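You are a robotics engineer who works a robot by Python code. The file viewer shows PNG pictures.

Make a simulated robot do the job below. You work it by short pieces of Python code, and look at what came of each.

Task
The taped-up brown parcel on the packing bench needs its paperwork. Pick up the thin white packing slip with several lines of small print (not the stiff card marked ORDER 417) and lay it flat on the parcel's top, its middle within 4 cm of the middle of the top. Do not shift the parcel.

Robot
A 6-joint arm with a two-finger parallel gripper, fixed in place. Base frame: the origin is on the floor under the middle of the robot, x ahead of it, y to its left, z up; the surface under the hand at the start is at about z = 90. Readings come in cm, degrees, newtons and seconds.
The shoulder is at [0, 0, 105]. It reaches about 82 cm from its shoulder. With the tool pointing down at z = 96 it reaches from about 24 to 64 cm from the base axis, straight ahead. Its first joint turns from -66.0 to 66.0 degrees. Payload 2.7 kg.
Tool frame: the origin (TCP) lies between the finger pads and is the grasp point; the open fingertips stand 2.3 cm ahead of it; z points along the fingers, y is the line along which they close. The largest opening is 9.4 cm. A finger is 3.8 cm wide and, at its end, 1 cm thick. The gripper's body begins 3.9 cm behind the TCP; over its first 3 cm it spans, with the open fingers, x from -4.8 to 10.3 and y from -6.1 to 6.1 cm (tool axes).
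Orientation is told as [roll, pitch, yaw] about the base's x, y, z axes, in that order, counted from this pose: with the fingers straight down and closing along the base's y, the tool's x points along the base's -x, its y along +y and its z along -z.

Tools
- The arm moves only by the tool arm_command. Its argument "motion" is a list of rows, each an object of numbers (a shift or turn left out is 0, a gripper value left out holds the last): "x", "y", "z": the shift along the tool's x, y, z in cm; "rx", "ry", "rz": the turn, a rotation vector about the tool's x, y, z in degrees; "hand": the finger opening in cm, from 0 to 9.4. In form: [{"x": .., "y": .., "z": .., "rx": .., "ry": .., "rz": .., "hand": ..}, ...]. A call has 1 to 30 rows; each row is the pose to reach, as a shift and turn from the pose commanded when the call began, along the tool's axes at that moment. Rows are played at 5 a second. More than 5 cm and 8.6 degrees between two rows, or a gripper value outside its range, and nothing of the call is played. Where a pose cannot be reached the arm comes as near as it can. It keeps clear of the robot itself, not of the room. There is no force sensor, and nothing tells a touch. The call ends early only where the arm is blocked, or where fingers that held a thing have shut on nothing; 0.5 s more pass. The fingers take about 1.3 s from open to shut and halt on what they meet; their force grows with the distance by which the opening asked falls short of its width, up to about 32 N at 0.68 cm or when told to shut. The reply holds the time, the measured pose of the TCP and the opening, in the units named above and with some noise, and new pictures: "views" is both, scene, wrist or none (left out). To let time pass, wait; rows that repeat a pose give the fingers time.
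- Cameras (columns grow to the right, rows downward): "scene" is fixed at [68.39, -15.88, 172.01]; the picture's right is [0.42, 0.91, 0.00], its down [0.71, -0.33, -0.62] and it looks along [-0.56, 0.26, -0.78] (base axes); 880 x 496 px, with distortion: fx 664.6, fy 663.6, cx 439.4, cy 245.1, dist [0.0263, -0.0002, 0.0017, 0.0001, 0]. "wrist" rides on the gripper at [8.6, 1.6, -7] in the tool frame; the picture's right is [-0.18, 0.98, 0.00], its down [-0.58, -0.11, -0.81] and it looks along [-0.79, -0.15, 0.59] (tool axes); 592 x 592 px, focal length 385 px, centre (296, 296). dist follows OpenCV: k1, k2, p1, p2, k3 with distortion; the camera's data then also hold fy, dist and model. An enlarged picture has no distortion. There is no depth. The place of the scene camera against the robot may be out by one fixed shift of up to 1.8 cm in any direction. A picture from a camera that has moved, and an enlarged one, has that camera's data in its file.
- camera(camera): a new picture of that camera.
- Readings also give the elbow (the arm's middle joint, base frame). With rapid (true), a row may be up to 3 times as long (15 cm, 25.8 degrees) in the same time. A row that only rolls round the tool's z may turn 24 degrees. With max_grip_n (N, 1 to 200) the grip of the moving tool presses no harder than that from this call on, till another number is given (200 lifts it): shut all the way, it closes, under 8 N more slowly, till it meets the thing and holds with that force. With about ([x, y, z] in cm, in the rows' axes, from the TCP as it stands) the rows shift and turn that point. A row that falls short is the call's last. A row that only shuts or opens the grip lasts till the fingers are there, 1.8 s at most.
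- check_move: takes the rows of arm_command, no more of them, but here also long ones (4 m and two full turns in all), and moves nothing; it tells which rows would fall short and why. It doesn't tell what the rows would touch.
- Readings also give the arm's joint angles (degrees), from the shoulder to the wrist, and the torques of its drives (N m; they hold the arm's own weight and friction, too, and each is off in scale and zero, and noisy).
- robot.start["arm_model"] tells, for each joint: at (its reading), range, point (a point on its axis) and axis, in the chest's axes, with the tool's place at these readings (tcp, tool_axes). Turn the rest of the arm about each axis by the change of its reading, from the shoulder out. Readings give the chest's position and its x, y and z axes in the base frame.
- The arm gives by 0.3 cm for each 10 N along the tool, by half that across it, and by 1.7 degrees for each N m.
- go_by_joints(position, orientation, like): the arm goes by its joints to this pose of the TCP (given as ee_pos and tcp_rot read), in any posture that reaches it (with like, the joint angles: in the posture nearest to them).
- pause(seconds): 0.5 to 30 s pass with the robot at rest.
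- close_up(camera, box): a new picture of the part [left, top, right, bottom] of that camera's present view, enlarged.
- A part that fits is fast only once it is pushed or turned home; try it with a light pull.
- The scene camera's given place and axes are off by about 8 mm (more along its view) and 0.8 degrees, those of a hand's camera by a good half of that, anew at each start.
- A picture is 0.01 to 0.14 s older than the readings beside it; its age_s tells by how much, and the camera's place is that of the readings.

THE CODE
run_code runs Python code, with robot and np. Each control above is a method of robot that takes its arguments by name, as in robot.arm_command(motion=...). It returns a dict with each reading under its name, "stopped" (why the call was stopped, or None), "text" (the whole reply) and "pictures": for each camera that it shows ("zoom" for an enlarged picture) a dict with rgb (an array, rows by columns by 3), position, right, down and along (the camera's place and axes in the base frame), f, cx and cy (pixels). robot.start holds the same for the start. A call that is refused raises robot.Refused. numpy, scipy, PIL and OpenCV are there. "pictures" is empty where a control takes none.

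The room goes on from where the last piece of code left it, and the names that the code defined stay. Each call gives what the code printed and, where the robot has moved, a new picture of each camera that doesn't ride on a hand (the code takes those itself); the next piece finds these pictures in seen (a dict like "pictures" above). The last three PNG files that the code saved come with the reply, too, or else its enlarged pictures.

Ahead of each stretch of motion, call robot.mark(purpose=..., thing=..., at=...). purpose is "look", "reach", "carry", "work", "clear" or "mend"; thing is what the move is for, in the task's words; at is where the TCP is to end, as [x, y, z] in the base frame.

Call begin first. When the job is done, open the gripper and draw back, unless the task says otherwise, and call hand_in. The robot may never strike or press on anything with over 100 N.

Request:
begin()

```text
The code runs in /workdir/runs/start0.
t: 0.0
ee_pos: [37.01, 11.21, 125.16]
tcp_rot: [0.1, 0.0, 0.0]
width: 9.41
joint angles: [-24.2, 7.1, 0.0, 77.4, 0.0, 95.5, 24.2]
joint torques: [0.23, -8.86, -0.35, -6.04, -0.62, -0.06, 0.03]
elbow: [6.18, 2.96, 136.16]
chest position: [-0.04, 0.06, 105.05]
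chest axes: [[1.0, 0.0, 0.0], [0.0, 1.0, 0.0], [0.0, 0.0, 1.0]]
at 0 s; pictures: scene
```

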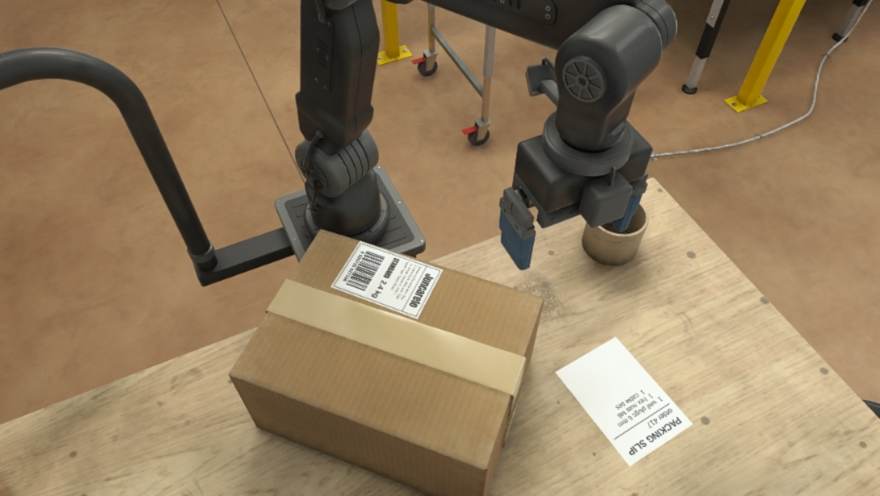

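```python
import json
from PIL import Image
s=robot.start
for k,v in s.items():
    if k!='pictures': print(k,v)
for k,p in s['pictures'].items():
    print(k,{a:b for a,b in p.items() if a!='rgb'})
w=robot.camera(camera='wrist')
p=w['pictures']['wrist']; print({a:b for a,b in p.items() if a!='rgb'})
Image.fromarray(p['rgb']).save('w0.png')
w0=p
z=robot.close_up(camera='scene',box=[520,310,740,496])
Image.fromarray(z['pictures']['zoom']['rgb']).save('z0.png')
print({a:b for a,b in z['pictures']['zoom'].items() if a!='rgb'})
```

```text
stopped None
text t: 0.0
ee_pos: [37.01, 11.21, 125.16]
tcp_rot: [0.1, 0.0, 0.0]
width: 9.41
joint angles: [-24.2, 7.1, 0.0, 77.4, 0.0, 95.5, 24.2]
joint torques: [0.23, -8.86, -0.35, -6.04, -0.62, -0.06, 0.03]
elbow: [6.18, 2.96, 136.16]
chest position: [-0.04, 0.06, 105.05]
chest axes: [[1.0, 0.0, 0.0], [0.0, 1.0, 0.0], [0.0, 0.0, 1.0]]
t 0.0
ee_pos [37.01, 11.21, 125.16]
tcp_rot [0.1, 0.0, 0.0]
width 9.41
joint angles [-24.2, 7.1, 0.0, 77.4, 0.0, 95.5, 24.2]
joint torques [0.23, -8.86, -0.35, -6.04, -0.62, -0.06, 0.03]
elbow [6.18, 2.96, 136.16]
chest position [-0.04, 0.06, 105.05]
chest axes [[1.0, 0.0, 0.0], [0.0, 1.0, 0.0], [0.0, 0.0, 1.0]]
arm_model {'at': [-24.18, 7.12, 0.0, 77.36, -0.05, 95.49, 24.2], 'range': [[-64.0, 64.0], [-84.0, 118.0], [0.0, 0.0], [2.0, 147.0], [-164.0, 164.0], [-115.0, 115.0], [-172.0, 172.0]], 'point': [[0.0, 0.0, -11.7], [0.0, 0.0, 0.0], [1.09, 0.49, 9.53], [6.17, 2.77, 31.4], [15.22, 6.84, 35.2], [36.97, 11.27, 37.29], [36.98, 11.27, 30.79]], 'axis': [[0.0, 0.0, -1.0], [-0.4096, 0.9122, 0.0], [0.0, 0.0, 0.0], [-0.4096, 0.9122, 0.0], [0.908, 0.4077, 0.0962], [-0.4096, 0.9123, -0.0008], [0.0009, -0.0005, -1.0]], 'slides': [False, False, False, False, False, False, False], 'tcp': [36.99, 11.27, 20.09], 'tool_axes':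 [[-1.0, 0.0004, -0.0009], [0.0004, 1.0, -0.0005], [0.0009, -0.0005, -1.0]]}
scene {'position': array([ 68.39, -15.88, 172.01]), 'right': array([0.4211, 0.907 , 0.    ]), 'down': array([ 0.7119, -0.3305, -0.6197]), 'along': array([-0.5621,  0.2609, -0.7848]), 'f': 664.6, 'cx': 439.4, 'cy': 245.1, 'fy': 663.6, 'dist': array([ 0.0263, -0.0002,  0.0017,  0.0001,  0.    ]), 'model': 'radial', 'age_s': 0.115}
wrist {'position': array([ 28.36,  12.89, 131.93]), 'right': array([ 1.840e-01,  9.829e-01, -1.000e-04]), 'down': array([ 0.581 , -0.1086,  0.8066]), 'along': array([ 0.7929, -0.1484, -0.5911]), 'f': 384.8, 'cx': 296.0, 'cy': 296.0, 'age_s': 0.027}
{'position': array([ 28.36,  12.89, 131.93]), 'right': array([ 1.840e-01,  9.829e-01, -1.000e-04]), 'down': array([ 0.581 , -0.1086,  0.8066]), 'along': array([ 0.7929, -0.1484, -0.5911]), 'f': 384.8, 'cx': 296.0, 'cy': 296.0, 'age_s': 0.027}
{'position': array([ 68.39, -15.88, 172.01]), 'right': array([0.4211, 0.907 , 0.    ]), 'down': array([ 0.7119, -0.3305, -0.6197]), 'along': array([-0.5621,  0.2609, -0.7848]), 'f': 1783.3, 'cx': -68.5, 'cy': -172.8, 'age_s': 0.115}
at 0 s; pictures: w0.png, z0.png
```

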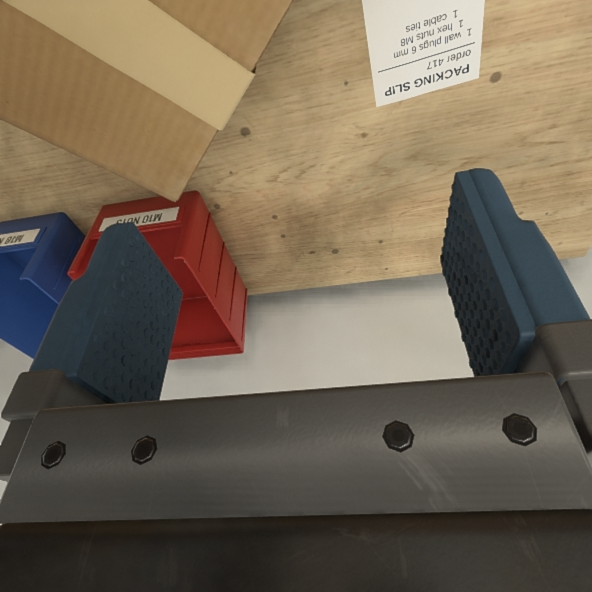

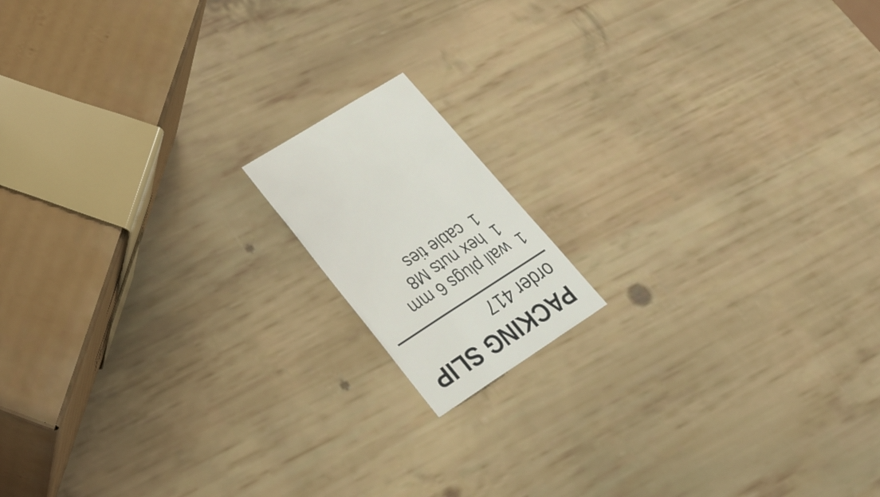

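```python
import cv2
def ray(p,u,v):
    if 'dist' in p:
        K=np.array([[p['f'],0,p['cx']],[0,p.get('fy',p['f']),p['cy']],[0,0,1]])
        x,y=cv2.undistortPoints(np.array([[[u,v]]],float),K,np.array(p['dist']))[0,0]
    else:
        x,y=(u-p['cx'])/p['f'],(v-p['cy'])/p['f']
    d=np.array(p['along'])+x*np.array(p['right'])+y*np.array(p['down'])
    return np.array(p['position'],float),d/np.linalg.norm(d)
def onz(p,u,v,z):
    o,d=ray(p,u,v); return o+d*(z-o[2])/d[2]
def tri(*obs):
    A=np.zeros((3,3));b=np.zeros(3);R=[]
    for p,u,v in obs:
        o,d=ray(p,u,v);M=np.eye(3)-np.outer(d,d);A+=M;b+=M@o;R.append((o,M))
    X=np.linalg.solve(A,b)
    return X,[round(float(np.linalg.norm(M@(X-o))),2) for o,M in R]
def proj(p,X):
    d=np.array(X,float)-p['position'];x=d@p['right']/(d@p['along']);y=d@p['down']/(d@p['along'])
    if 'dist' in p:
        k1,k2,p1,p2,k3=p['dist'];r2=x*x+y*y;c=1+k1*r2+k2*r2*r2
        x,y=x*c+2*p1*x*y+p2*(r2+2*x*x),y*c+p1*(r2+2*y*y)+2*p2*x*y
    return np.array([p['cx']+p['f']*x,p['cy']+p.get('fy',p['f'])*y])
np.set_printoptions(precision=2,suppress=True)
sc0=s['pictures']['scene']; z0=z['pictures']['zoom']
for uv in [(242,168),(402,73),(607,304),(440,417)]:
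    print(uv,onz(z0,*uv,90))
print(tri((z0,607,304),(w0,479,77)),tri((z0,440,417),(w0,376,107)))
print('knot',tri((z0,640,294),(w0,495.5,77)),tri((z0,344.5,385),(w0,350,80)))
print('box corner',tri((sc0,488,471),(w0,177,201)))
print('tape',tri((z0,162,128),(w0,255,73)),tri((z0,125,229),(w0,255,73)),tri((z0,125,229),(w0,221,131)))
for uv in [(654,179),(879,420),(430,260),(0,424),(250,331)]:
    print('edge',onz(sc0,*uv,90))
z1=robot.close_up(camera='scene',box=[200,210,580,496])['pictures']['zoom']
Image.fromarray(z1['rgb']).save('z1.png')
z2=robot.close_up(camera='wrist',box=[0,0,296,296])['pictures']['zoom']
Image.fromarray(z2['rgb']).save('z2.png')
z3=robot.close_up(camera='wrist',box=[320,0,520,200])['pictures']['zoom']
Image.fromarray(z3['rgb']).save('z3.png')
```

```text
(242, 168) [36.36 16.41 90.  ]
(402, 73) [35.13 26.97 90.  ]
(607, 304) [50.08 28.65 90.  ]
(440, 417) [51.27 18.11 90.  ]
(array([50.16, 28.15, 90.47]), [0.22, 0.22]) (array([51.33, 17.66, 90.57]), [0.21, 0.21])
knot (array([50.44, 29.82, 90.56]), [0.26, 0.26]) (array([48.13, 14.91, 90.03]), [0.0, 0.0])
box corner (array([ 48.71,  -1.52, 104.92]), [0.17, 0.17])
tape (array([ 39.33,   8.19, 105.43]), [0.08, 0.08]) (array([ 41.07,   6.72, 100.33]), [0.59, 0.59]) (array([ 42.74,   4.61, 105.43]), [0.03, 0.03])
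edge [11.98 50.56 90.  ]
edge [59.46 50.65 90.  ]
edge [11.7   8.83 90.  ]
edge [ 12.39 -52.02  90.  ]
edge [ 12.43 -19.62  90.  ]
at 0 s; pictures: z1.png, z2.png, z3.png
```

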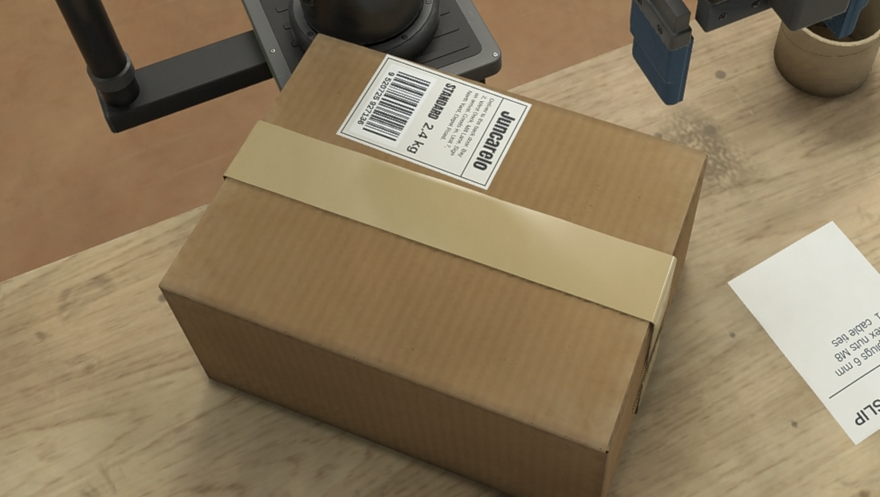

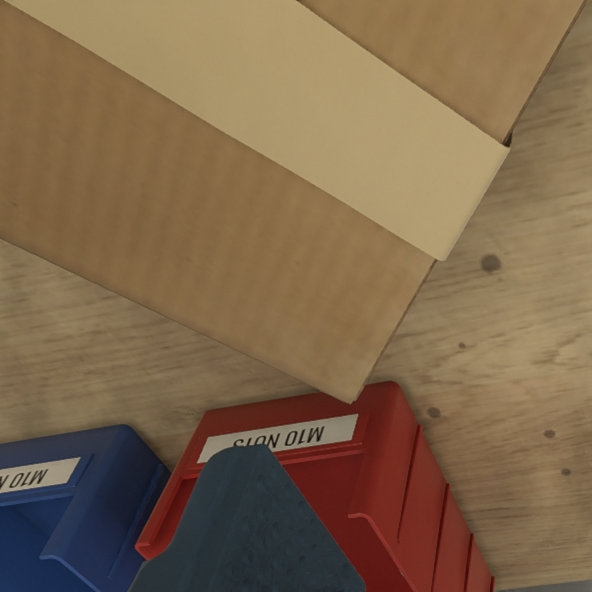

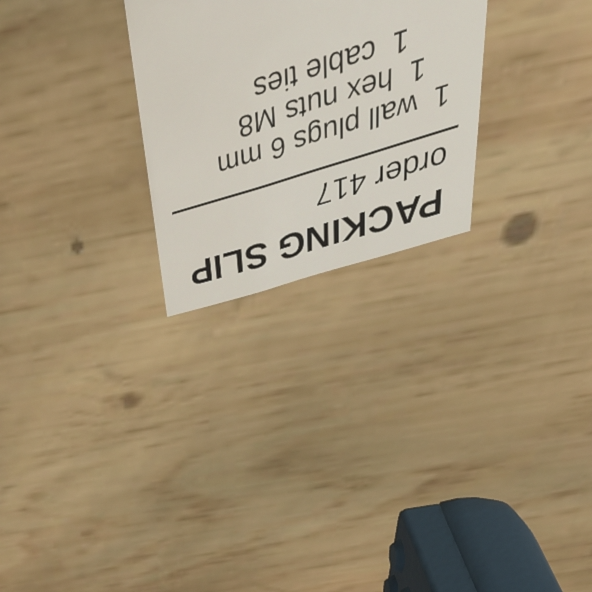

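```python
from scipy.spatial.transform import Rotation as Rot, Slerp
C=np.array([onz(z1,*uv,105.2) for uv in [(319,34),(707,155),(608,452),(160,287)]])
print(C, C.mean(0), [np.linalg.norm(C[i]-C[(i+1)%4]) for i in range(4)], np.degrees(np.arctan2(*(C[1]-C[0])[1::-1])))
print('bottom',onz(z1,211,380,90.3))
print('cup',onz(sc0,612,245,90.3))
rs=[robot.camera(camera='wrist') for i in range(8)]
print(rs[0].keys())
for k in ['ee_pos','tcp_rot','width','joint angles','joint torques']:
    if k in rs[0]:
        a=np.array([r[k] for r in rs]);print(k,a.mean(0),a.std(0))
print(rs[-1]['text'])
Image.fromarray(robot.close_up(camera='scene',box=[460,110,720,290])['pictures']['zoom']['rgb']).save('z1.png')
```

```text
[[ 11.67  -6.59 105.2 ]
 [ 33.28  14.21 105.2 ]
 [ 48.72  -1.49 105.2 ]
 [ 27.34 -22.47 105.2 ]] [ 30.25  -4.08 105.2 ] [np.float64(29.98785353984999), np.float64(22.024805318623674), np.float64(29.95685431974253), np.float64(22.3051754954923)] 43.91071932603698
bottom [ 27.26 -22.37  90.3 ]
cup [21.2  35.78 90.3 ]
dict_keys(['stopped', 'text', 'taken', 'pictures'])
taken
at 0 s; pictures: z1.png
```

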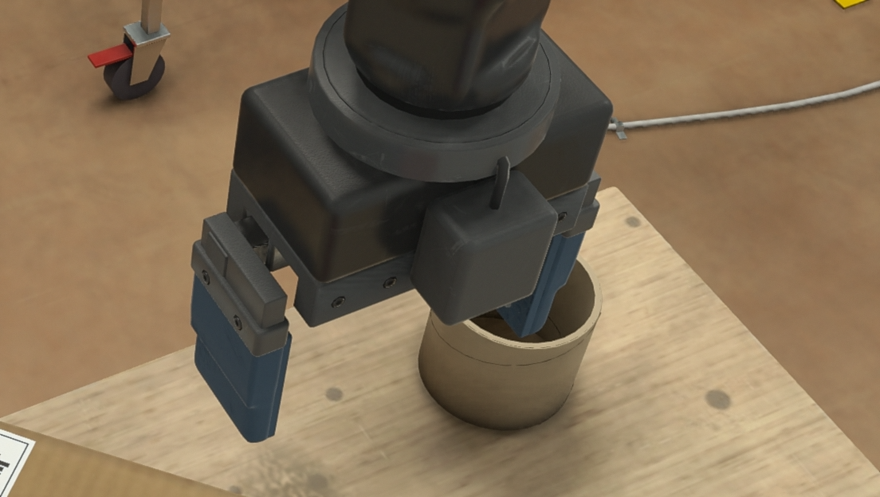

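```python
R0=np.diag([-1.,1.,-1.])
def RR(yaw,roll=0,pitch=0): return Rot.from_euler('xyz',[roll,pitch,yaw],degrees=True).as_matrix()@R0
cmd={'p':np.array([37.0,11.25,125.14]),'R':RR(0),'h':9.4}
def mkrows(poses):
    rows=[]
    for P,R,h in poses:
        d=cmd['R'].T@(np.array(P)-cmd['p']); rv=Rot.from_matrix(cmd['R'].T@R).as_rotvec(degrees=True)
        r=dict(x=float(d[0]),y=float(d[1]),z=float(d[2]),rx=float(rv[0]),ry=float(rv[1]),rz=float(rv[2]))
        if h is not None: r['hand']=float(h)
        rows.append(r)
    return rows
log=[]
def play(poses,**kw):
    r=robot.arm_command(motion=mkrows(poses),**kw)
    cmd['p']=np.array(poses[-1][0],float);cmd['R']=poses[-1][1]
    for P,R,h in poses:
        if h is not None: cmd['h']=h
    log.append(r);print('cmd',cmd['p'],cmd['h'],'stopped',r['stopped']);print(r['text'])
    return r
def ease(n,a=0.3):
    t=np.arange(1,n+1)/n; v=1/(1-a)
    return np.where(t<a,v*t*t/(2*a),np.where(t>1-a,1-v*(1-t)**2/(2*a),v*(t-a/2)))
def bez(pts,u):
    pts=[np.array(p,float) for p in pts]
    while len(pts)>1: pts=[a*(1-u)+b*u for a,b in zip(pts,pts[1:])]
    return pts[0]
def path(pts,R,n,h=None):
    sl=Slerp([0,1],Rot.from_matrix([cmd['R'],R]))
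    return [(bez([cmd['p']]+list(pts),u),sl(min(u,1)).as_matrix(),h) for u in ease(n)]
YAW=-83.5
T=[43.3,22.1,98.5]
ps=path([[43.3,22.1,117],T],RR(YAW),15,h=8.0)
print(robot.check_move(motion=mkrows(ps))['text'])
print(robot.check_move(motion=mkrows([(T,RR(YAW),None),([43.3,22.1,92],RR(YAW),None),([43.3,22.1,114],RR(YAW),None),([30.3,-4.1,114],RR(-46),None),([30.3,-4.1,107.5],RR(-46),None)]))['text'])
robot.mark(purpose='reach',thing='packing slip',at=T)
r=play(ps,views='wrist')
w1=robot.camera(camera='wrist')['pictures']['wrist'];Image.fromarray(w1['rgb']).save('w1.png');print({a:b for a,b in w1.items() if a!='rgb'})
```

```text
every row is in reach
every row is in reach
cmd [43.3 22.1 98.5] 8.0 stopped None
t: 3.5
ee_pos: [43.34, 22.11, 98.45]
tcp_rot: [0.1, 0.3, -83.6]
width: 8.01
joint angles: [-32.8, 32.8, 0.0, 89.5, 0.1, 57.5, 116.3]
joint torques: [0.36, -13.67, -0.46, -5.31, -0.55, -0.24, -0.02]
elbow: [16.68, 10.45, 130.61]
joints allow a turn about the tool's z of: [50.0, -280.0]
chest position: [-0.04, 0.06, 105.05]
chest axes: [[1.0, 0.0, 0.0], [0.0, 1.0, 0.0], [0.0, 0.0, 1.0]]
{'position': array([ 43.93,  30.91, 105.31]), 'right': array([ 1.  , -0.07,  0.  ]), 'down': array([-0.05, -0.59,  0.8 ]), 'along': array([-0.06, -0.8 , -0.59]), 'f': 384.8, 'cx': 296.0, 'cy': 296.0, 'age_s': 0.046}
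at 4 s; pictures: scene, w1.png
```

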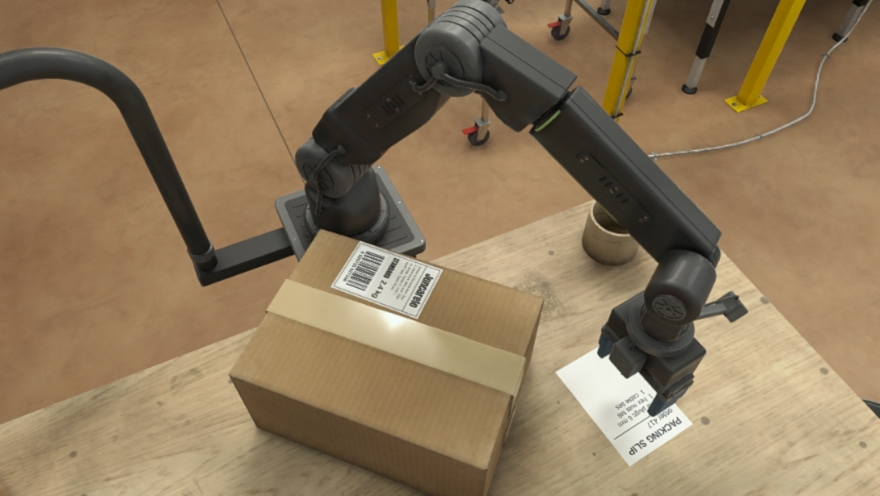

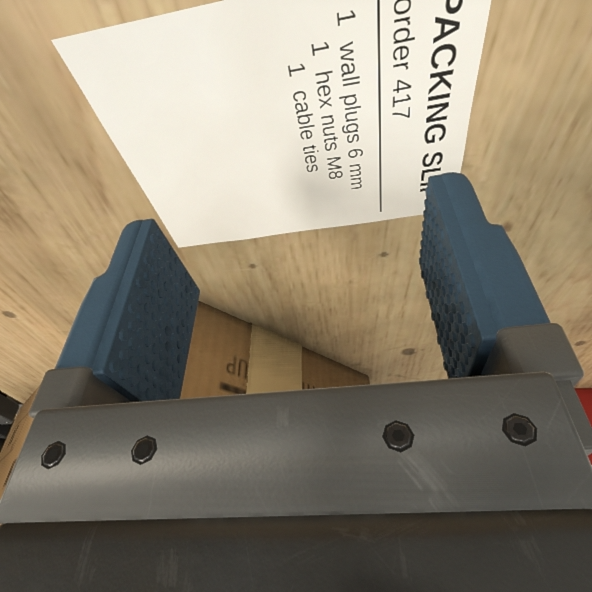

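```python
print('corner A',tri((z0,402,73),(w1,52,41)))
print('corner B',tri((z0,242,168),(w1,179,247)))
print('line end',tri((z3,172,213),(w1,380.7,211)),tri((z0,398,345),(w1,380.7,211)))
print('knot',tri((z3,77,246),(w1,384,254)),tri((z0,344.5,385),(w1,384,254)))
print('knot2',tri((z0,249.5,247),(w1,252,266)))
print('knot3',tri((z2,490,263),(w1,408,352)))
print('one',tri((z3,401,42),(w1,296,70)),tri((z3,441,96),(w1,346,18)))
for zz in [89.7,90,90.3,90.6]:
    A=onz(w1,52,41,zz);B=onz(w1,179,247,zz);E=onz(w1,490,0,zz);F=onz(w1,462,165,zz)
    e=(A-B)/np.linalg.norm(A-B);n=np.array([e[1],-e[0],0])
    print(zz,A,B,np.linalg.norm(A-B),(E-A)@n,(F-A)@n,np.degrees(np.arctan2(n[1],n[0])),(A+B)/2+n*((E-A)@n)/2)
    print('   w0',onz(z3,167,317,zz),onz(z3,470,231,zz),np.linalg.norm(onz(z3,167,317,zz)-onz(z3,470,231,zz)))
```

```text
corner A (array([35.62, 26.35, 91.16]), [0.02, 0.02])
corner B (array([36.55, 16.16, 90.69]), [0.08, 0.08])
line end (array([47.36, 17.76, 90.69]), [0.19, 0.19]) (array([47.44, 17.95, 90.65]), [0.28, 0.28])
knot (array([47.89, 14.49, 90.59]), [0.19, 0.19]) (array([47.98, 14.65, 90.52]), [0.28, 0.28])
knot2 (array([40.31, 14.28, 90.65]), [0.15, 0.15])
knot3 (array([51.09,  2.67, 90.63]), [0.19, 0.19])
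one (array([43.62, 24.7 , 90.92]), [0.14, 0.14]) (array([45.34, 26.13, 90.93]), [0.15, 0.15])
89.7 [34.79 25.88 89.7 ] [35.96 15.13 89.7 ] 10.81960494670838 15.234315761419186 15.331025457150183 6.216109199537073 [42.95 21.33 89.7 ]
   w0 [51.72 17.61 89.7 ] [50.57 28.2  89.7 ] 10.65491288210381
90 [34.96 25.98 90.  ] [36.11 15.43 90.  ] 10.611668913139354 14.941535830065844 15.036386915372795 6.2161091995370805 [42.96 21.52 90.  ]
   w0 [51.55 17.58 90.  ] [50.41 28.09 90.  ] 10.57922086541825
90.3 [35.14 26.08 90.3 ] [36.27 15.73 90.3 ] 10.403732879570327 14.648755898712498 14.741748373595401 6.2161091995371285 [42.98 21.7  90.3 ]
   w0 [51.39 17.54 90.3 ] [50.25 27.98 90.3 ] 10.5035288487327
90.6 [35.31 26.17 90.6 ] [36.42 16.04 90.6 ] 10.195796846001302 14.355975967359148 14.447109831818018 6.216109199537057 [43.   21.88 90.6 ]
   w0 [51.22 17.51 90.6 ] [50.09 27.88 90.6 ] 10.427836832047136
at 4 s; pictures: none, as the robot has not moved
```

```python
YAW=-83.7
T=[43.0,21.8,93.2]
robot.mark(purpose='reach',thing='packing slip',at=T)
r=play(path([T],RR(YAW),5))
w2=robot.camera(camera='wrist')['pictures']['wrist'];Image.fromarray(w2['rgb']).save('w2.png');print({a:b for a,b in w2.items() if a!='rgb'})
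za=robot.close_up(camera='wrist',box=[90,190,230,330])['pictures']['zoom']
zb=robot.close_up(camera='wrist',box=[380,150,520,290])['pictures']['zoom']
Image.fromarray(np.hstack([za['rgb'],zb['rgb']])).save('z2.png')
zc=robot.close_up(camera='scene',box=[520,330,760,470])['pictures']['zoom']
Image.fromarray(zc['rgb']).save('z3.png')
```

```text
cmd [43.  21.8 93.2] 8.0 stopped None
t: 4.9
ee_pos: [42.98, 21.73, 93.06]
tcp_rot: [0.1, 0.3, -83.5]
width: 8.01
joint angles: [-32.5, 37.4, 0.0, 92.7, 0.1, 49.7, 115.9]
joint torques: [0.36, -13.62, -0.6, -4.85, -0.51, -0.19, 0.0]
elbow: [18.41, 11.7, 128.64]
joints allow a turn about the tool's z of: [50.0, -280.0]
chest position: [-0.04, 0.06, 105.05]
chest axes: [[1.0, 0.0, 0.0], [0.0, 1.0, 0.0], [0.0, 0.0, 1.0]]
{'position': array([43.58, 30.44, 99.85]), 'right': array([ 1.  , -0.07,  0.  ]), 'down': array([-0.04, -0.59,  0.8 ]), 'along': array([-0.06, -0.8 , -0.59]), 'f': 384.8, 'cx': 296.0, 'cy': 296.0, 'age_s': 0.04}
at 5 s; pictures: scene, w2.png, z2.png, z3.png
```

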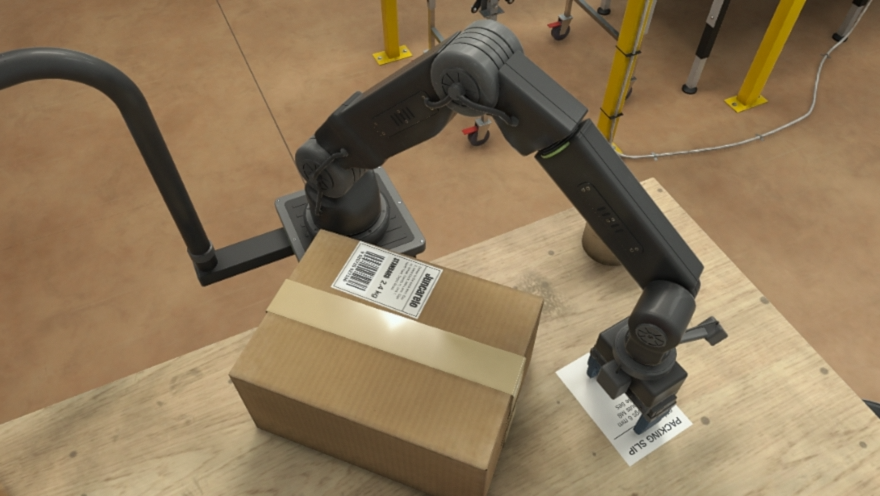

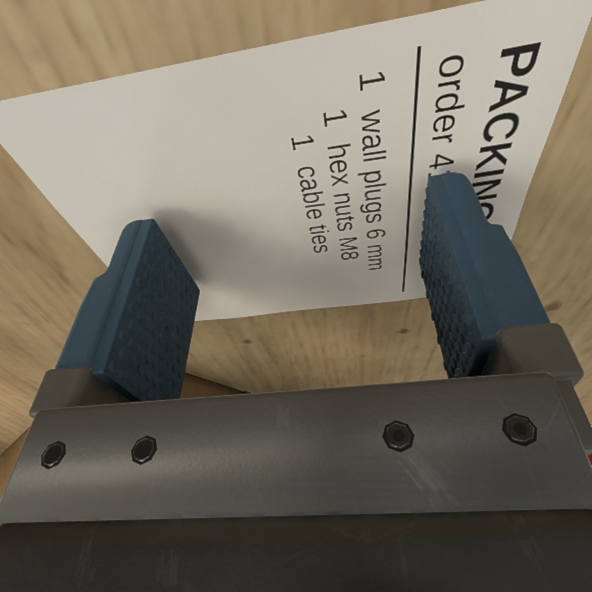

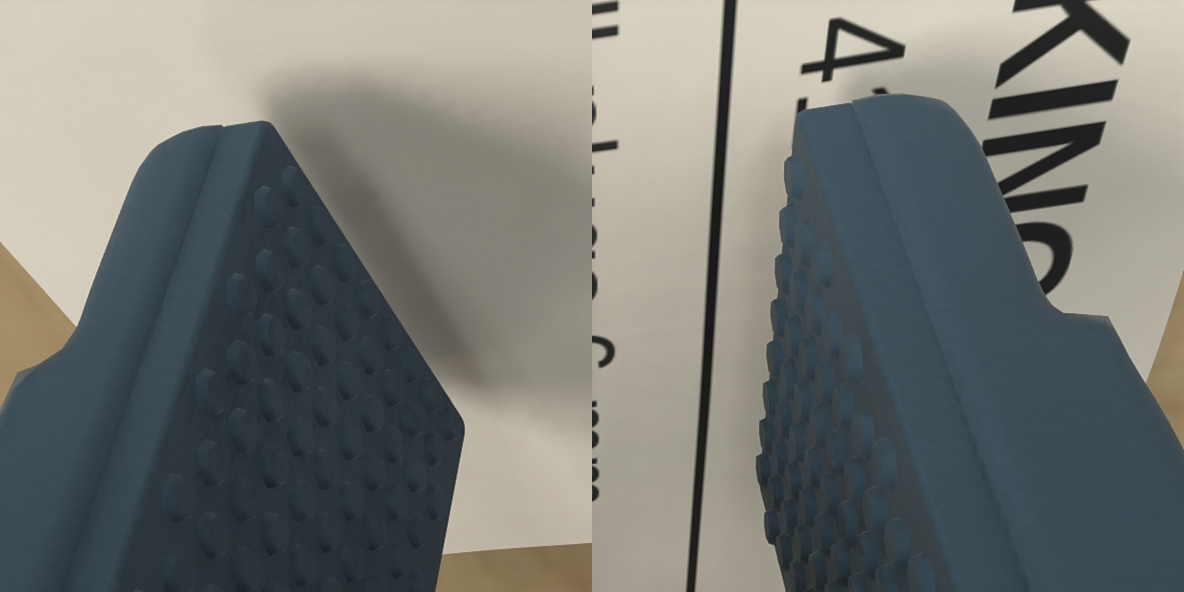

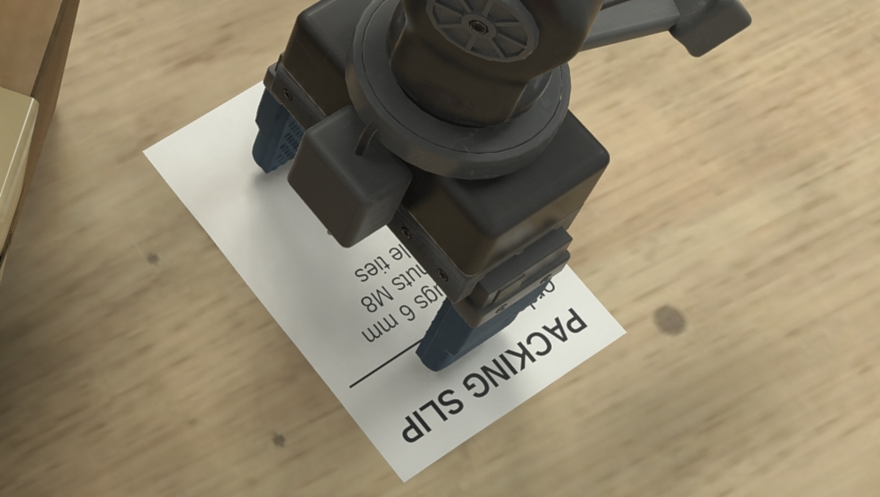

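```python
print('line end',tri((w2,403,291),(w1,380.7,211)))
print('knot',tri((w2,402.5,331),(w1,384,254)))
# plane sweep
def warp(p,zz,xs,ys):
    X,Y=np.meshgrid(xs,ys);D=np.stack([X,Y,np.full_like(X,zz)],-1)-p['position']
    a=D@p['along'];u=p['cx']+p['f']*(D@p['right'])/a;v=p['cy']+p['f']*(D@p['down'])/a
    return cv2.remap(cv2.cvtColor(p['rgb'],cv2.COLOR_RGB2GRAY),u.astype('f4'),v.astype('f4'),cv2.INTER_LINEAR).astype('f4')
for zz in np.arange(89.6,90.9,0.1):
    a=warp(w1,zz,np.arange(42,47,0.02),np.arange(17.5,26.4,0.02));b=warp(w2,zz,np.arange(42.5,46.5,0.02),np.arange(18,25.9,0.02))
    m=cv2.matchTemplate(a,b,cv2.TM_CCOEFF_NORMED);i=np.unravel_index(m.argmax(),m.shape);print(round(zz,2),round(float(m.max()),3),(np.array(i)-25)*0.02)
for zz in [90.5,90.75,91.0]:
    a=onz(za,268,121,zz);b=onz(zb,797-592,111,zz);c=onz(za,465,424,zz)
    print(zz,a,b,c,np.linalg.norm(a-b),np.linalg.norm(a-c))
```

```text
line end (array([47.22, 17.29, 90.08]), [0.09, 0.09])
knot (array([47.73, 13.96, 90.04]), [0.12, 0.12])
89.6 0.756 [0.18 0.14]
89.7 0.797 [0.14 0.14]
89.8 0.838 [0.12 0.14]
89.9 0.881 [0.1  0.16]
90.0 0.907 [0.08 0.16]
90.1 0.906 [0.06 0.16]
90.2 0.916 [0.02 0.18]
90.3 0.912 [0.   0.18]
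90.4 0.874 [-0.02  0.18]
90.5 0.827 [-0.06  0.2 ]
90.6 0.788 [-0.08  0.2 ]
90.7 0.724 [-0.1   0.22]
90.8 0.668 [-0.12  0.22]
90.9 0.601 [-0.14  0.22]
90.5 [38.4  22.32 90.5 ] [46.89 23.32 90.5 ] [38.85 18.47 90.5 ] 8.55319944529637 3.8739126598164506
90.75 [38.53 22.53 90.75] [46.8  23.51 90.75] [38.98 18.79 90.75] 8.324504272962239 3.7703321074149403
91.0 [38.67 22.75 91.  ] [46.71 23.7  91.  ] [39.11 19.11 91.  ] 8.095809100628108 3.666751555013429
at 5 s; pictures: none, as the robot has not moved
```

```python
T=[43.05,21.85,92.35]
RG=RR(YAW,roll=-0.1,pitch=-0.3)
robot.mark(purpose='reach',thing='packing slip',at=T)
r=play(path([T],RG,3))
def look(tag,box=[520,330,760,470]):
    w=robot.camera(camera='wrist')['pictures']['wrist'];Image.fromarray(w['rgb']).save(f'w_{tag}.png')
    zc=robot.close_up(camera='scene',box=box)['pictures']['zoom'];Image.fromarray(zc['rgb']).save(f's_{tag}.png')
    return w,zc
za=robot.close_up(camera='wrist',box=[90,190,230,330])['pictures']['zoom']
zb=robot.close_up(camera='wrist',box=[380,150,520,290])['pictures']['zoom']
Image.fromarray(np.hstack([za['rgb'],zb['rgb']])).save('z2.png')
w3,_=look('a')
```

```text
cmd [43.05 21.85 92.35] 8.0 stopped None
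t: 5.8
ee_pos: [43.16, 21.97, 92.39]
tcp_rot: [0.0, -0.2, -83.5]
width: 8.01
joint angles: [-32.7, 38.3, 0.0, 92.5, -0.2, 49.3, 116.4]
joint torques: [0.53, -13.1, -0.56, -4.85, -0.47, -0.24, 0.01]
elbow: [18.47, 12.01, 128.52]
joints allow a turn about the tool's z of: [50.0, -290.0]
chest position: [-0.04, 0.06, 105.05]
chest axes: [[1.0, 0.0, 0.0], [0.0, 1.0, 0.0], [0.0, 0.0, 1.0]]
at 6 s; pictures: scene, z2.png, w_a.png, s_a.png
```

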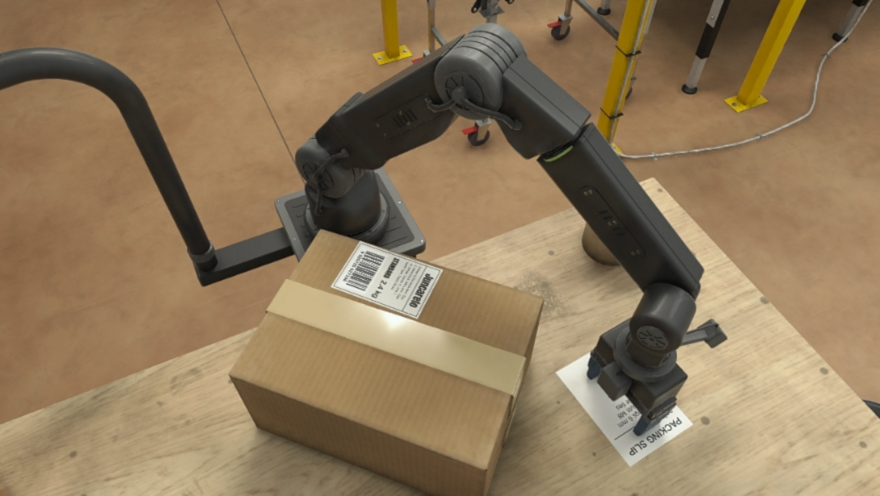

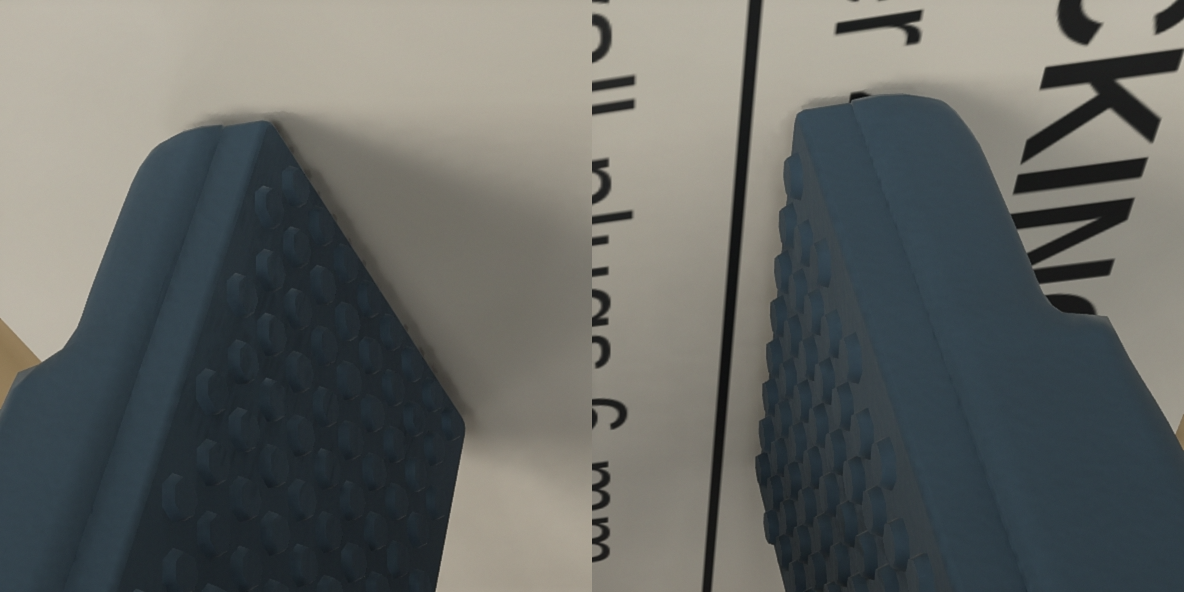

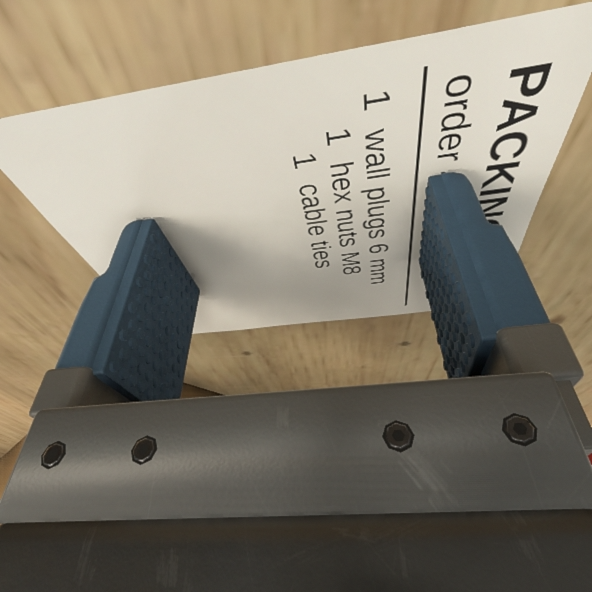

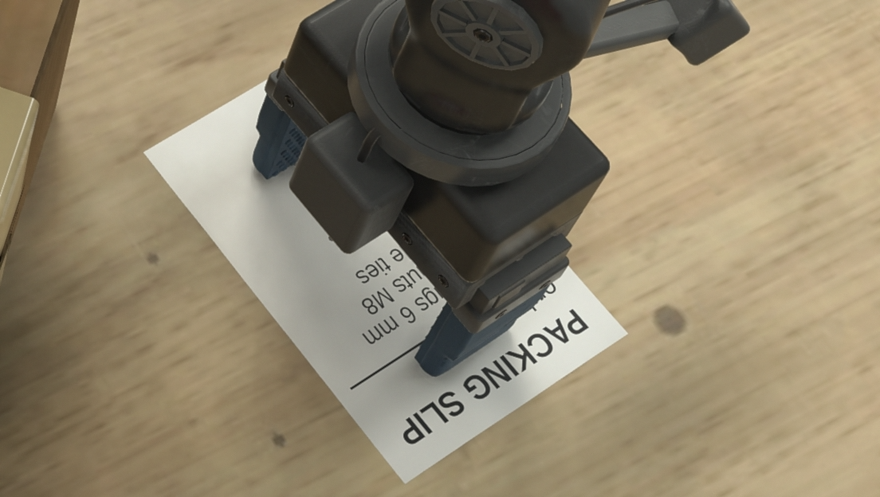

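```python
T=[43.05,21.85,92.2]
robot.mark(purpose='reach',thing='packing slip',at=T)
r=play([(T,RG,8.0)]+[(T,RG,h) for h in (7.4,6.4,5.0)])
w4,_=look('b')
```

```text
cmd [43.05 21.85 92.2 ] 5.0 stopped None
t: 8.3
ee_pos: [43.21, 21.94, 92.39]
tcp_rot: [0.0, -0.1, -83.5]
width: 4.82
joint angles: [-32.6, 38.4, 0.0, 92.4, -0.1, 49.3, 116.2]
joint torques: [0.15, -11.52, -0.61, -4.06, -0.46, -0.27, 0.11]
elbow: [18.53, 11.66, 128.26]
joints allow a turn about the tool's z of: [50.0, -290.0]
chest position: [-0.05, 0.06, 105.05]
chest axes: [[1.0, 0.0, 0.0001], [0.0, 1.0, 0.0], [-0.0001, 0.0, 1.0]]
at 8 s; pictures: scene, w_b.png, s_b.png
```

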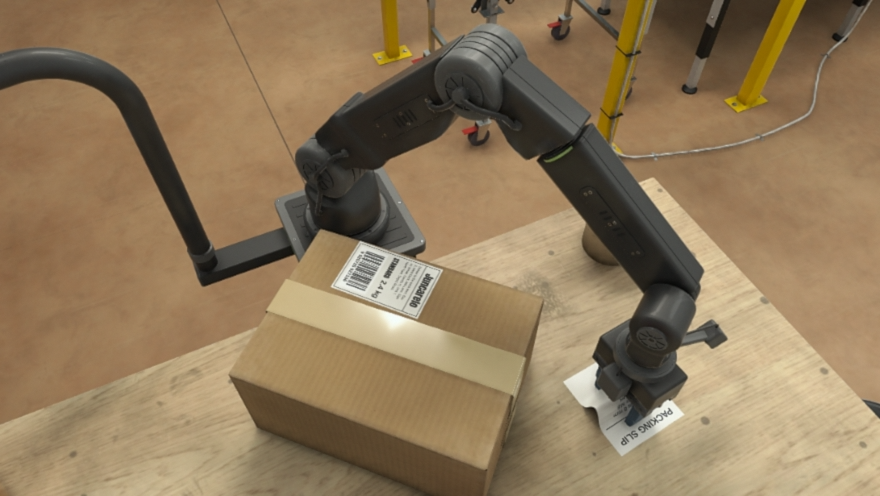

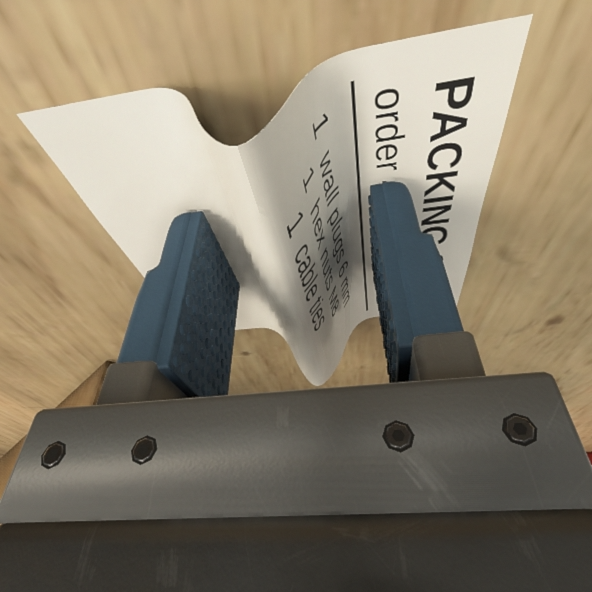

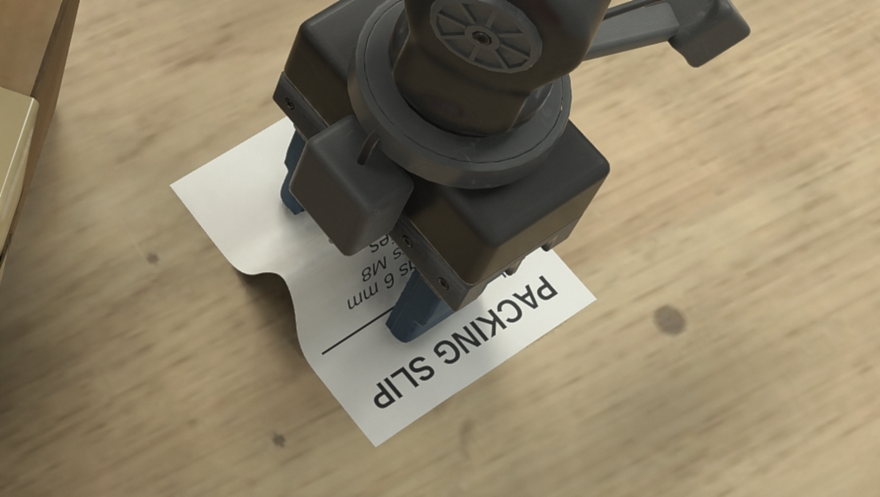

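```python
r=play([(T,RG,1.5)])
w5,_=look('c')
zb=robot.close_up(camera='wrist',box=[160,40,460,400])['pictures']['zoom'];Image.fromarray(zb['rgb']).save('z2.png')
```

```text
cmd [43.05 21.85 92.2 ] 1.5 stopped None
t: 9.7
ee_pos: [43.2, 21.96, 92.38]
tcp_rot: [0.1, -0.1, -83.5]
width: 1.36
joint angles: [-32.7, 38.3, 0.0, 92.5, -0.1, 49.2, 116.2]
joint torques: [-0.02, -11.17, -0.45, -4.52, -0.44, -0.26, 0.05]
elbow: [18.93, 11.97, 128.52]
joints allow a turn about the tool's z of: [50.0, -290.0]
chest position: [-0.05, 0.06, 105.05]
chest axes: [[1.0, 0.0, 0.0001], [0.0, 1.0, 0.0], [-0.0001, 0.0, 1.0]]
at 10 s; pictures: scene, w_c.png, s_c.png, z2.png
```

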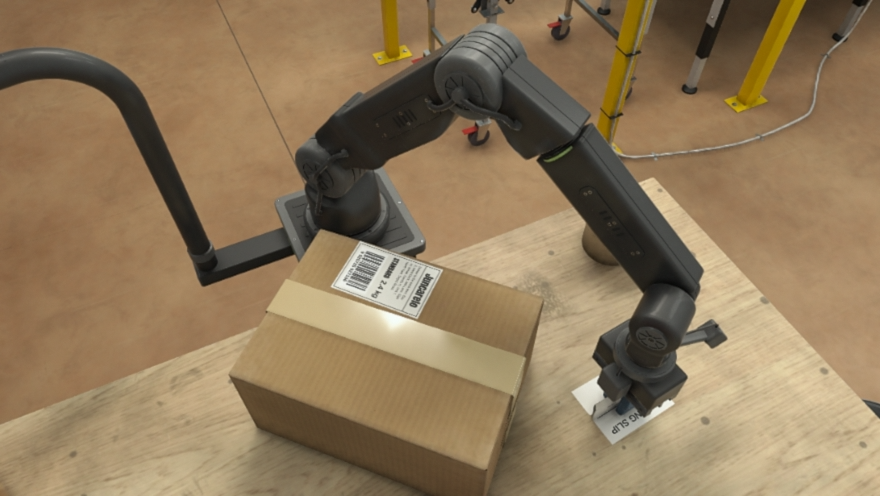

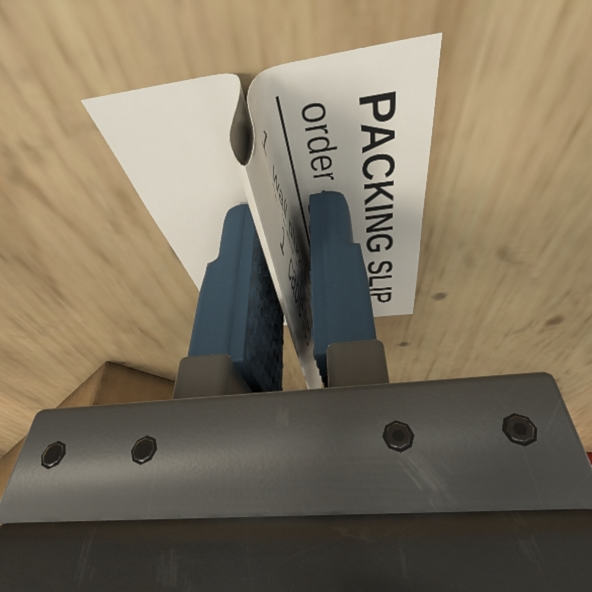

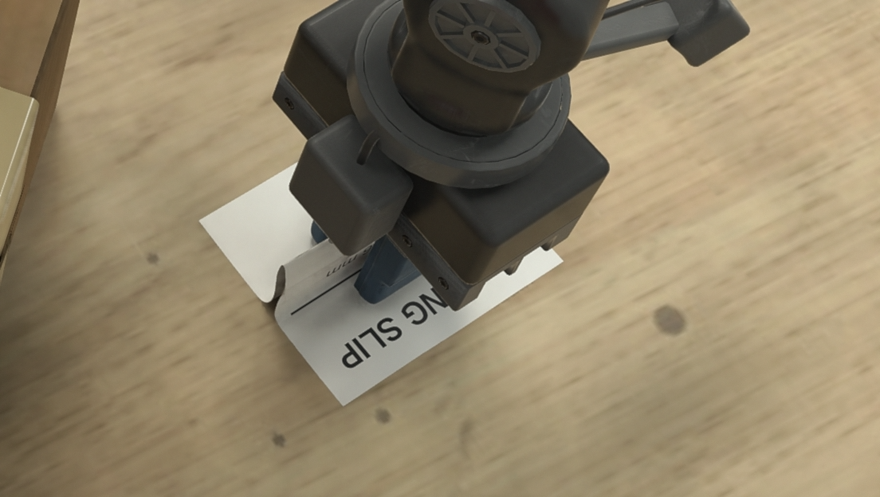

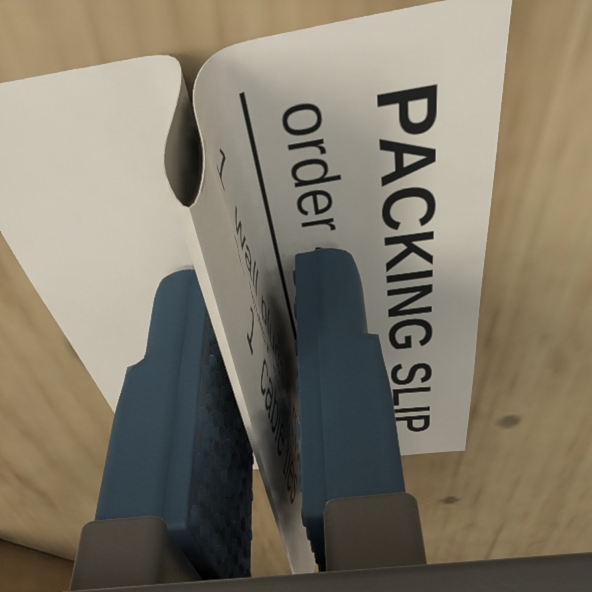

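```python
T=[43.05,21.85,92.45]
r=play([(T,RG,0.6)]*1)
w6,_=look('d')
T2=[43.4,22.2,97.5]
robot.mark(purpose='carry',thing='packing slip',at=T2)
if r['width']<0.9:
    r=play(path([T2],RG,6))
    w7,_=look('e')
```

```text
cmd [43.05 21.85 92.45] 0.6 stopped None
t: 10.6
ee_pos: [43.23, 21.76, 92.43]
tcp_rot: [-0.2, -0.4, -83.4]
width: 0.51
joint angles: [-32.7, 38.4, 0.0, 92.4, -0.4, 49.6, 116.4]
joint torques: [0.42, -13.62, -0.54, -4.81, -0.51, -0.13, 0.02]
elbow: [18.69, 12.02, 127.87]
joints allow a turn about the tool's z of: [50.0, -290.0]
chest position: [-0.04, 0.06, 105.05]
chest axes: [[1.0, 0.0, 0.0], [0.0, 1.0, 0.0], [0.0, 0.0, 1.0]]
cmd [43.4 22.2 97.5] 0.6 stopped None
t: 12.2
ee_pos: [43.38, 22.23, 97.48]
tcp_rot: [-0.2, -0.4, -83.4]
width: 0.51
joint angles: [-33.1, 34.1, 0.0, 89.3, -0.4, 56.9, 116.8]
joint torques: [0.48, -13.19, -0.62, -5.64, -0.55, -0.04, -0.01]
elbow: [16.96, 11.13, 129.81]
joints allow a turn about the tool's z of: [50.0, -290.0]
chest position: [-0.04, 0.06, 105.05]
chest axes: [[1.0, 0.0, 0.0], [0.0, 1.0, 0.0], [0.0, 0.0, 1.0]]
at 12 s; pictures: scene, s_d.png, w_e.png, s_e.png
```

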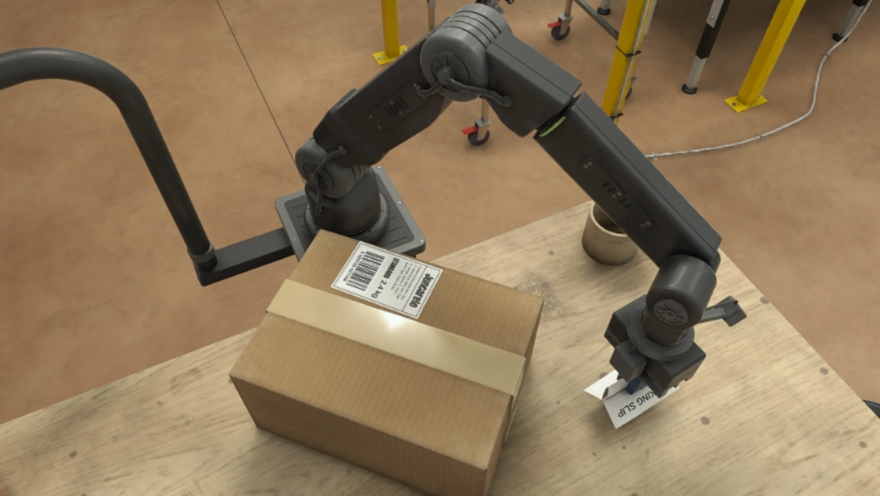

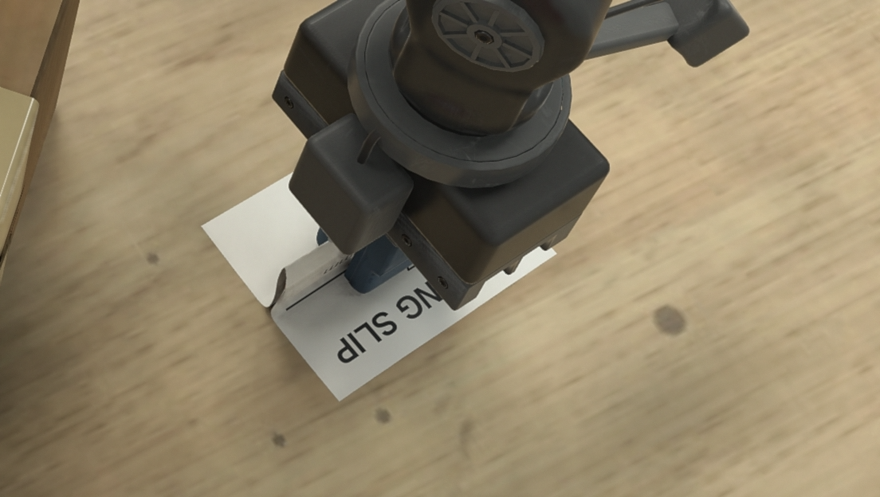

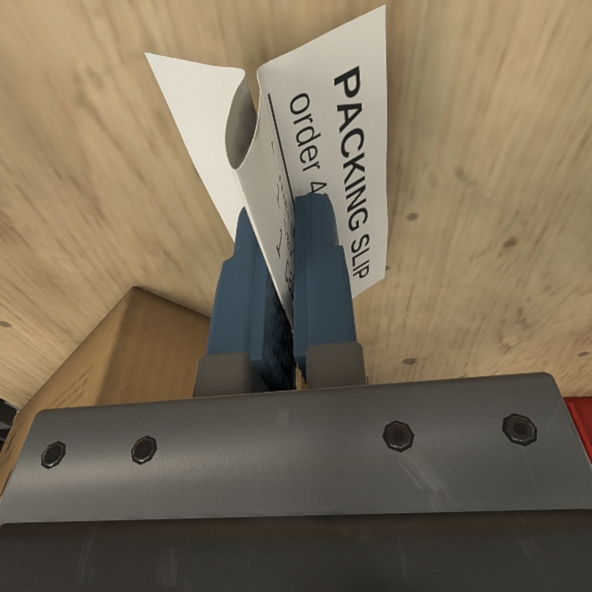

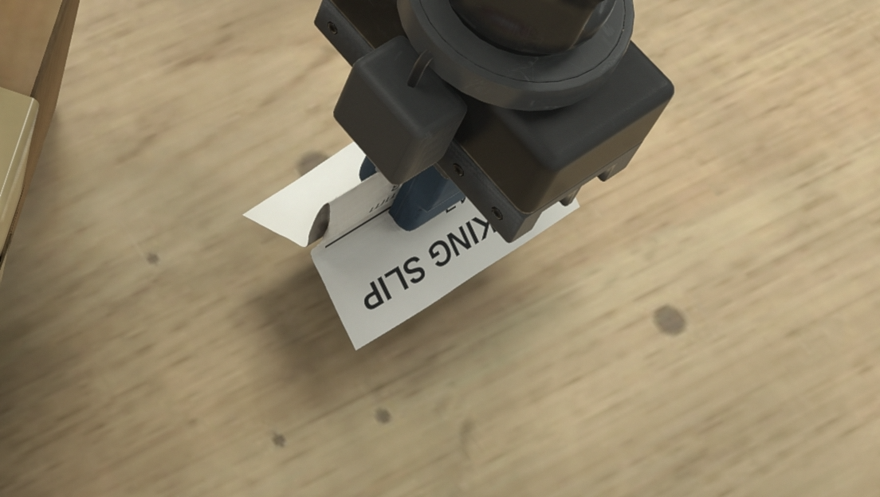

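```python
RP=RR(-46.1)
T=[30.1,-4.25,111.0]
ps=path([[44,23,119],[33,1.5,122],T],RP,20)
for P,R,h in ps: print(P, round(float((P[:2]-C[1,:2])@np.array([0.72,0.694])),1))
print(robot.check_move(motion=mkrows(ps))['text'])
robot.mark(purpose='carry',thing='packing slip',at=T)
r=play(ps)
w8,_=look('f',box=[260,230,540,400])
```

```text
[43.41 22.21 97.88] 12.8
[43.42 22.22 99.  ] 12.9
[ 43.4   22.14 100.8 ] 12.8
[ 43.27  21.85 103.14] 12.5
[ 42.96  21.2  105.88] 11.8
[ 42.38  20.02 108.82] 10.6
[ 41.53  18.31 111.5 ] 8.8
[ 40.5   16.26 113.66] 6.6
[ 39.33  13.94 115.3 ] 4.2
[ 38.06  11.43 116.44] 1.5
[ 36.74   8.83 117.07] -1.2
[ 35.41   6.2  117.22] -4.0
[ 34.11   3.65 116.9 ] -6.7
[ 32.89   1.24 116.1 ] -9.3
[ 31.87  -0.76 114.97] -11.4
[ 31.13  -2.21 113.76] -12.9
[ 30.63  -3.2  112.65] -14.0
[ 30.32  -3.81 111.76] -14.6
[ 30.15  -4.15 111.19] -15.0
[ 30.1   -4.25 111.  ] -15.1
every row is in reach
cmd [ 30.1   -4.25 111.  ] 0.6 stopped None
t: 16.5
ee_pos: [29.99, -4.47, 110.89]
tcp_rot: [0.1, 0.1, -46.2]
width: 0.51
joint angles: [-0.8, -6.6, 0.0, 117.8, 0.1, 68.7, 47.0]
joint torques: [0.55, -5.93, -0.35, -5.63, -0.66, -0.2, 0.01]
elbow: [-0.79, -0.3, 137.12]
joints allow a turn about the tool's z of: [120.0, -220.0]
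chest position: [-0.04, 0.06, 105.05]
chest axes: [[1.0, 0.0, 0.0], [0.0, 1.0, 0.0], [0.0, 0.0, 1.0]]
at 16 s; pictures: scene, w_f.png, s_f.png
```

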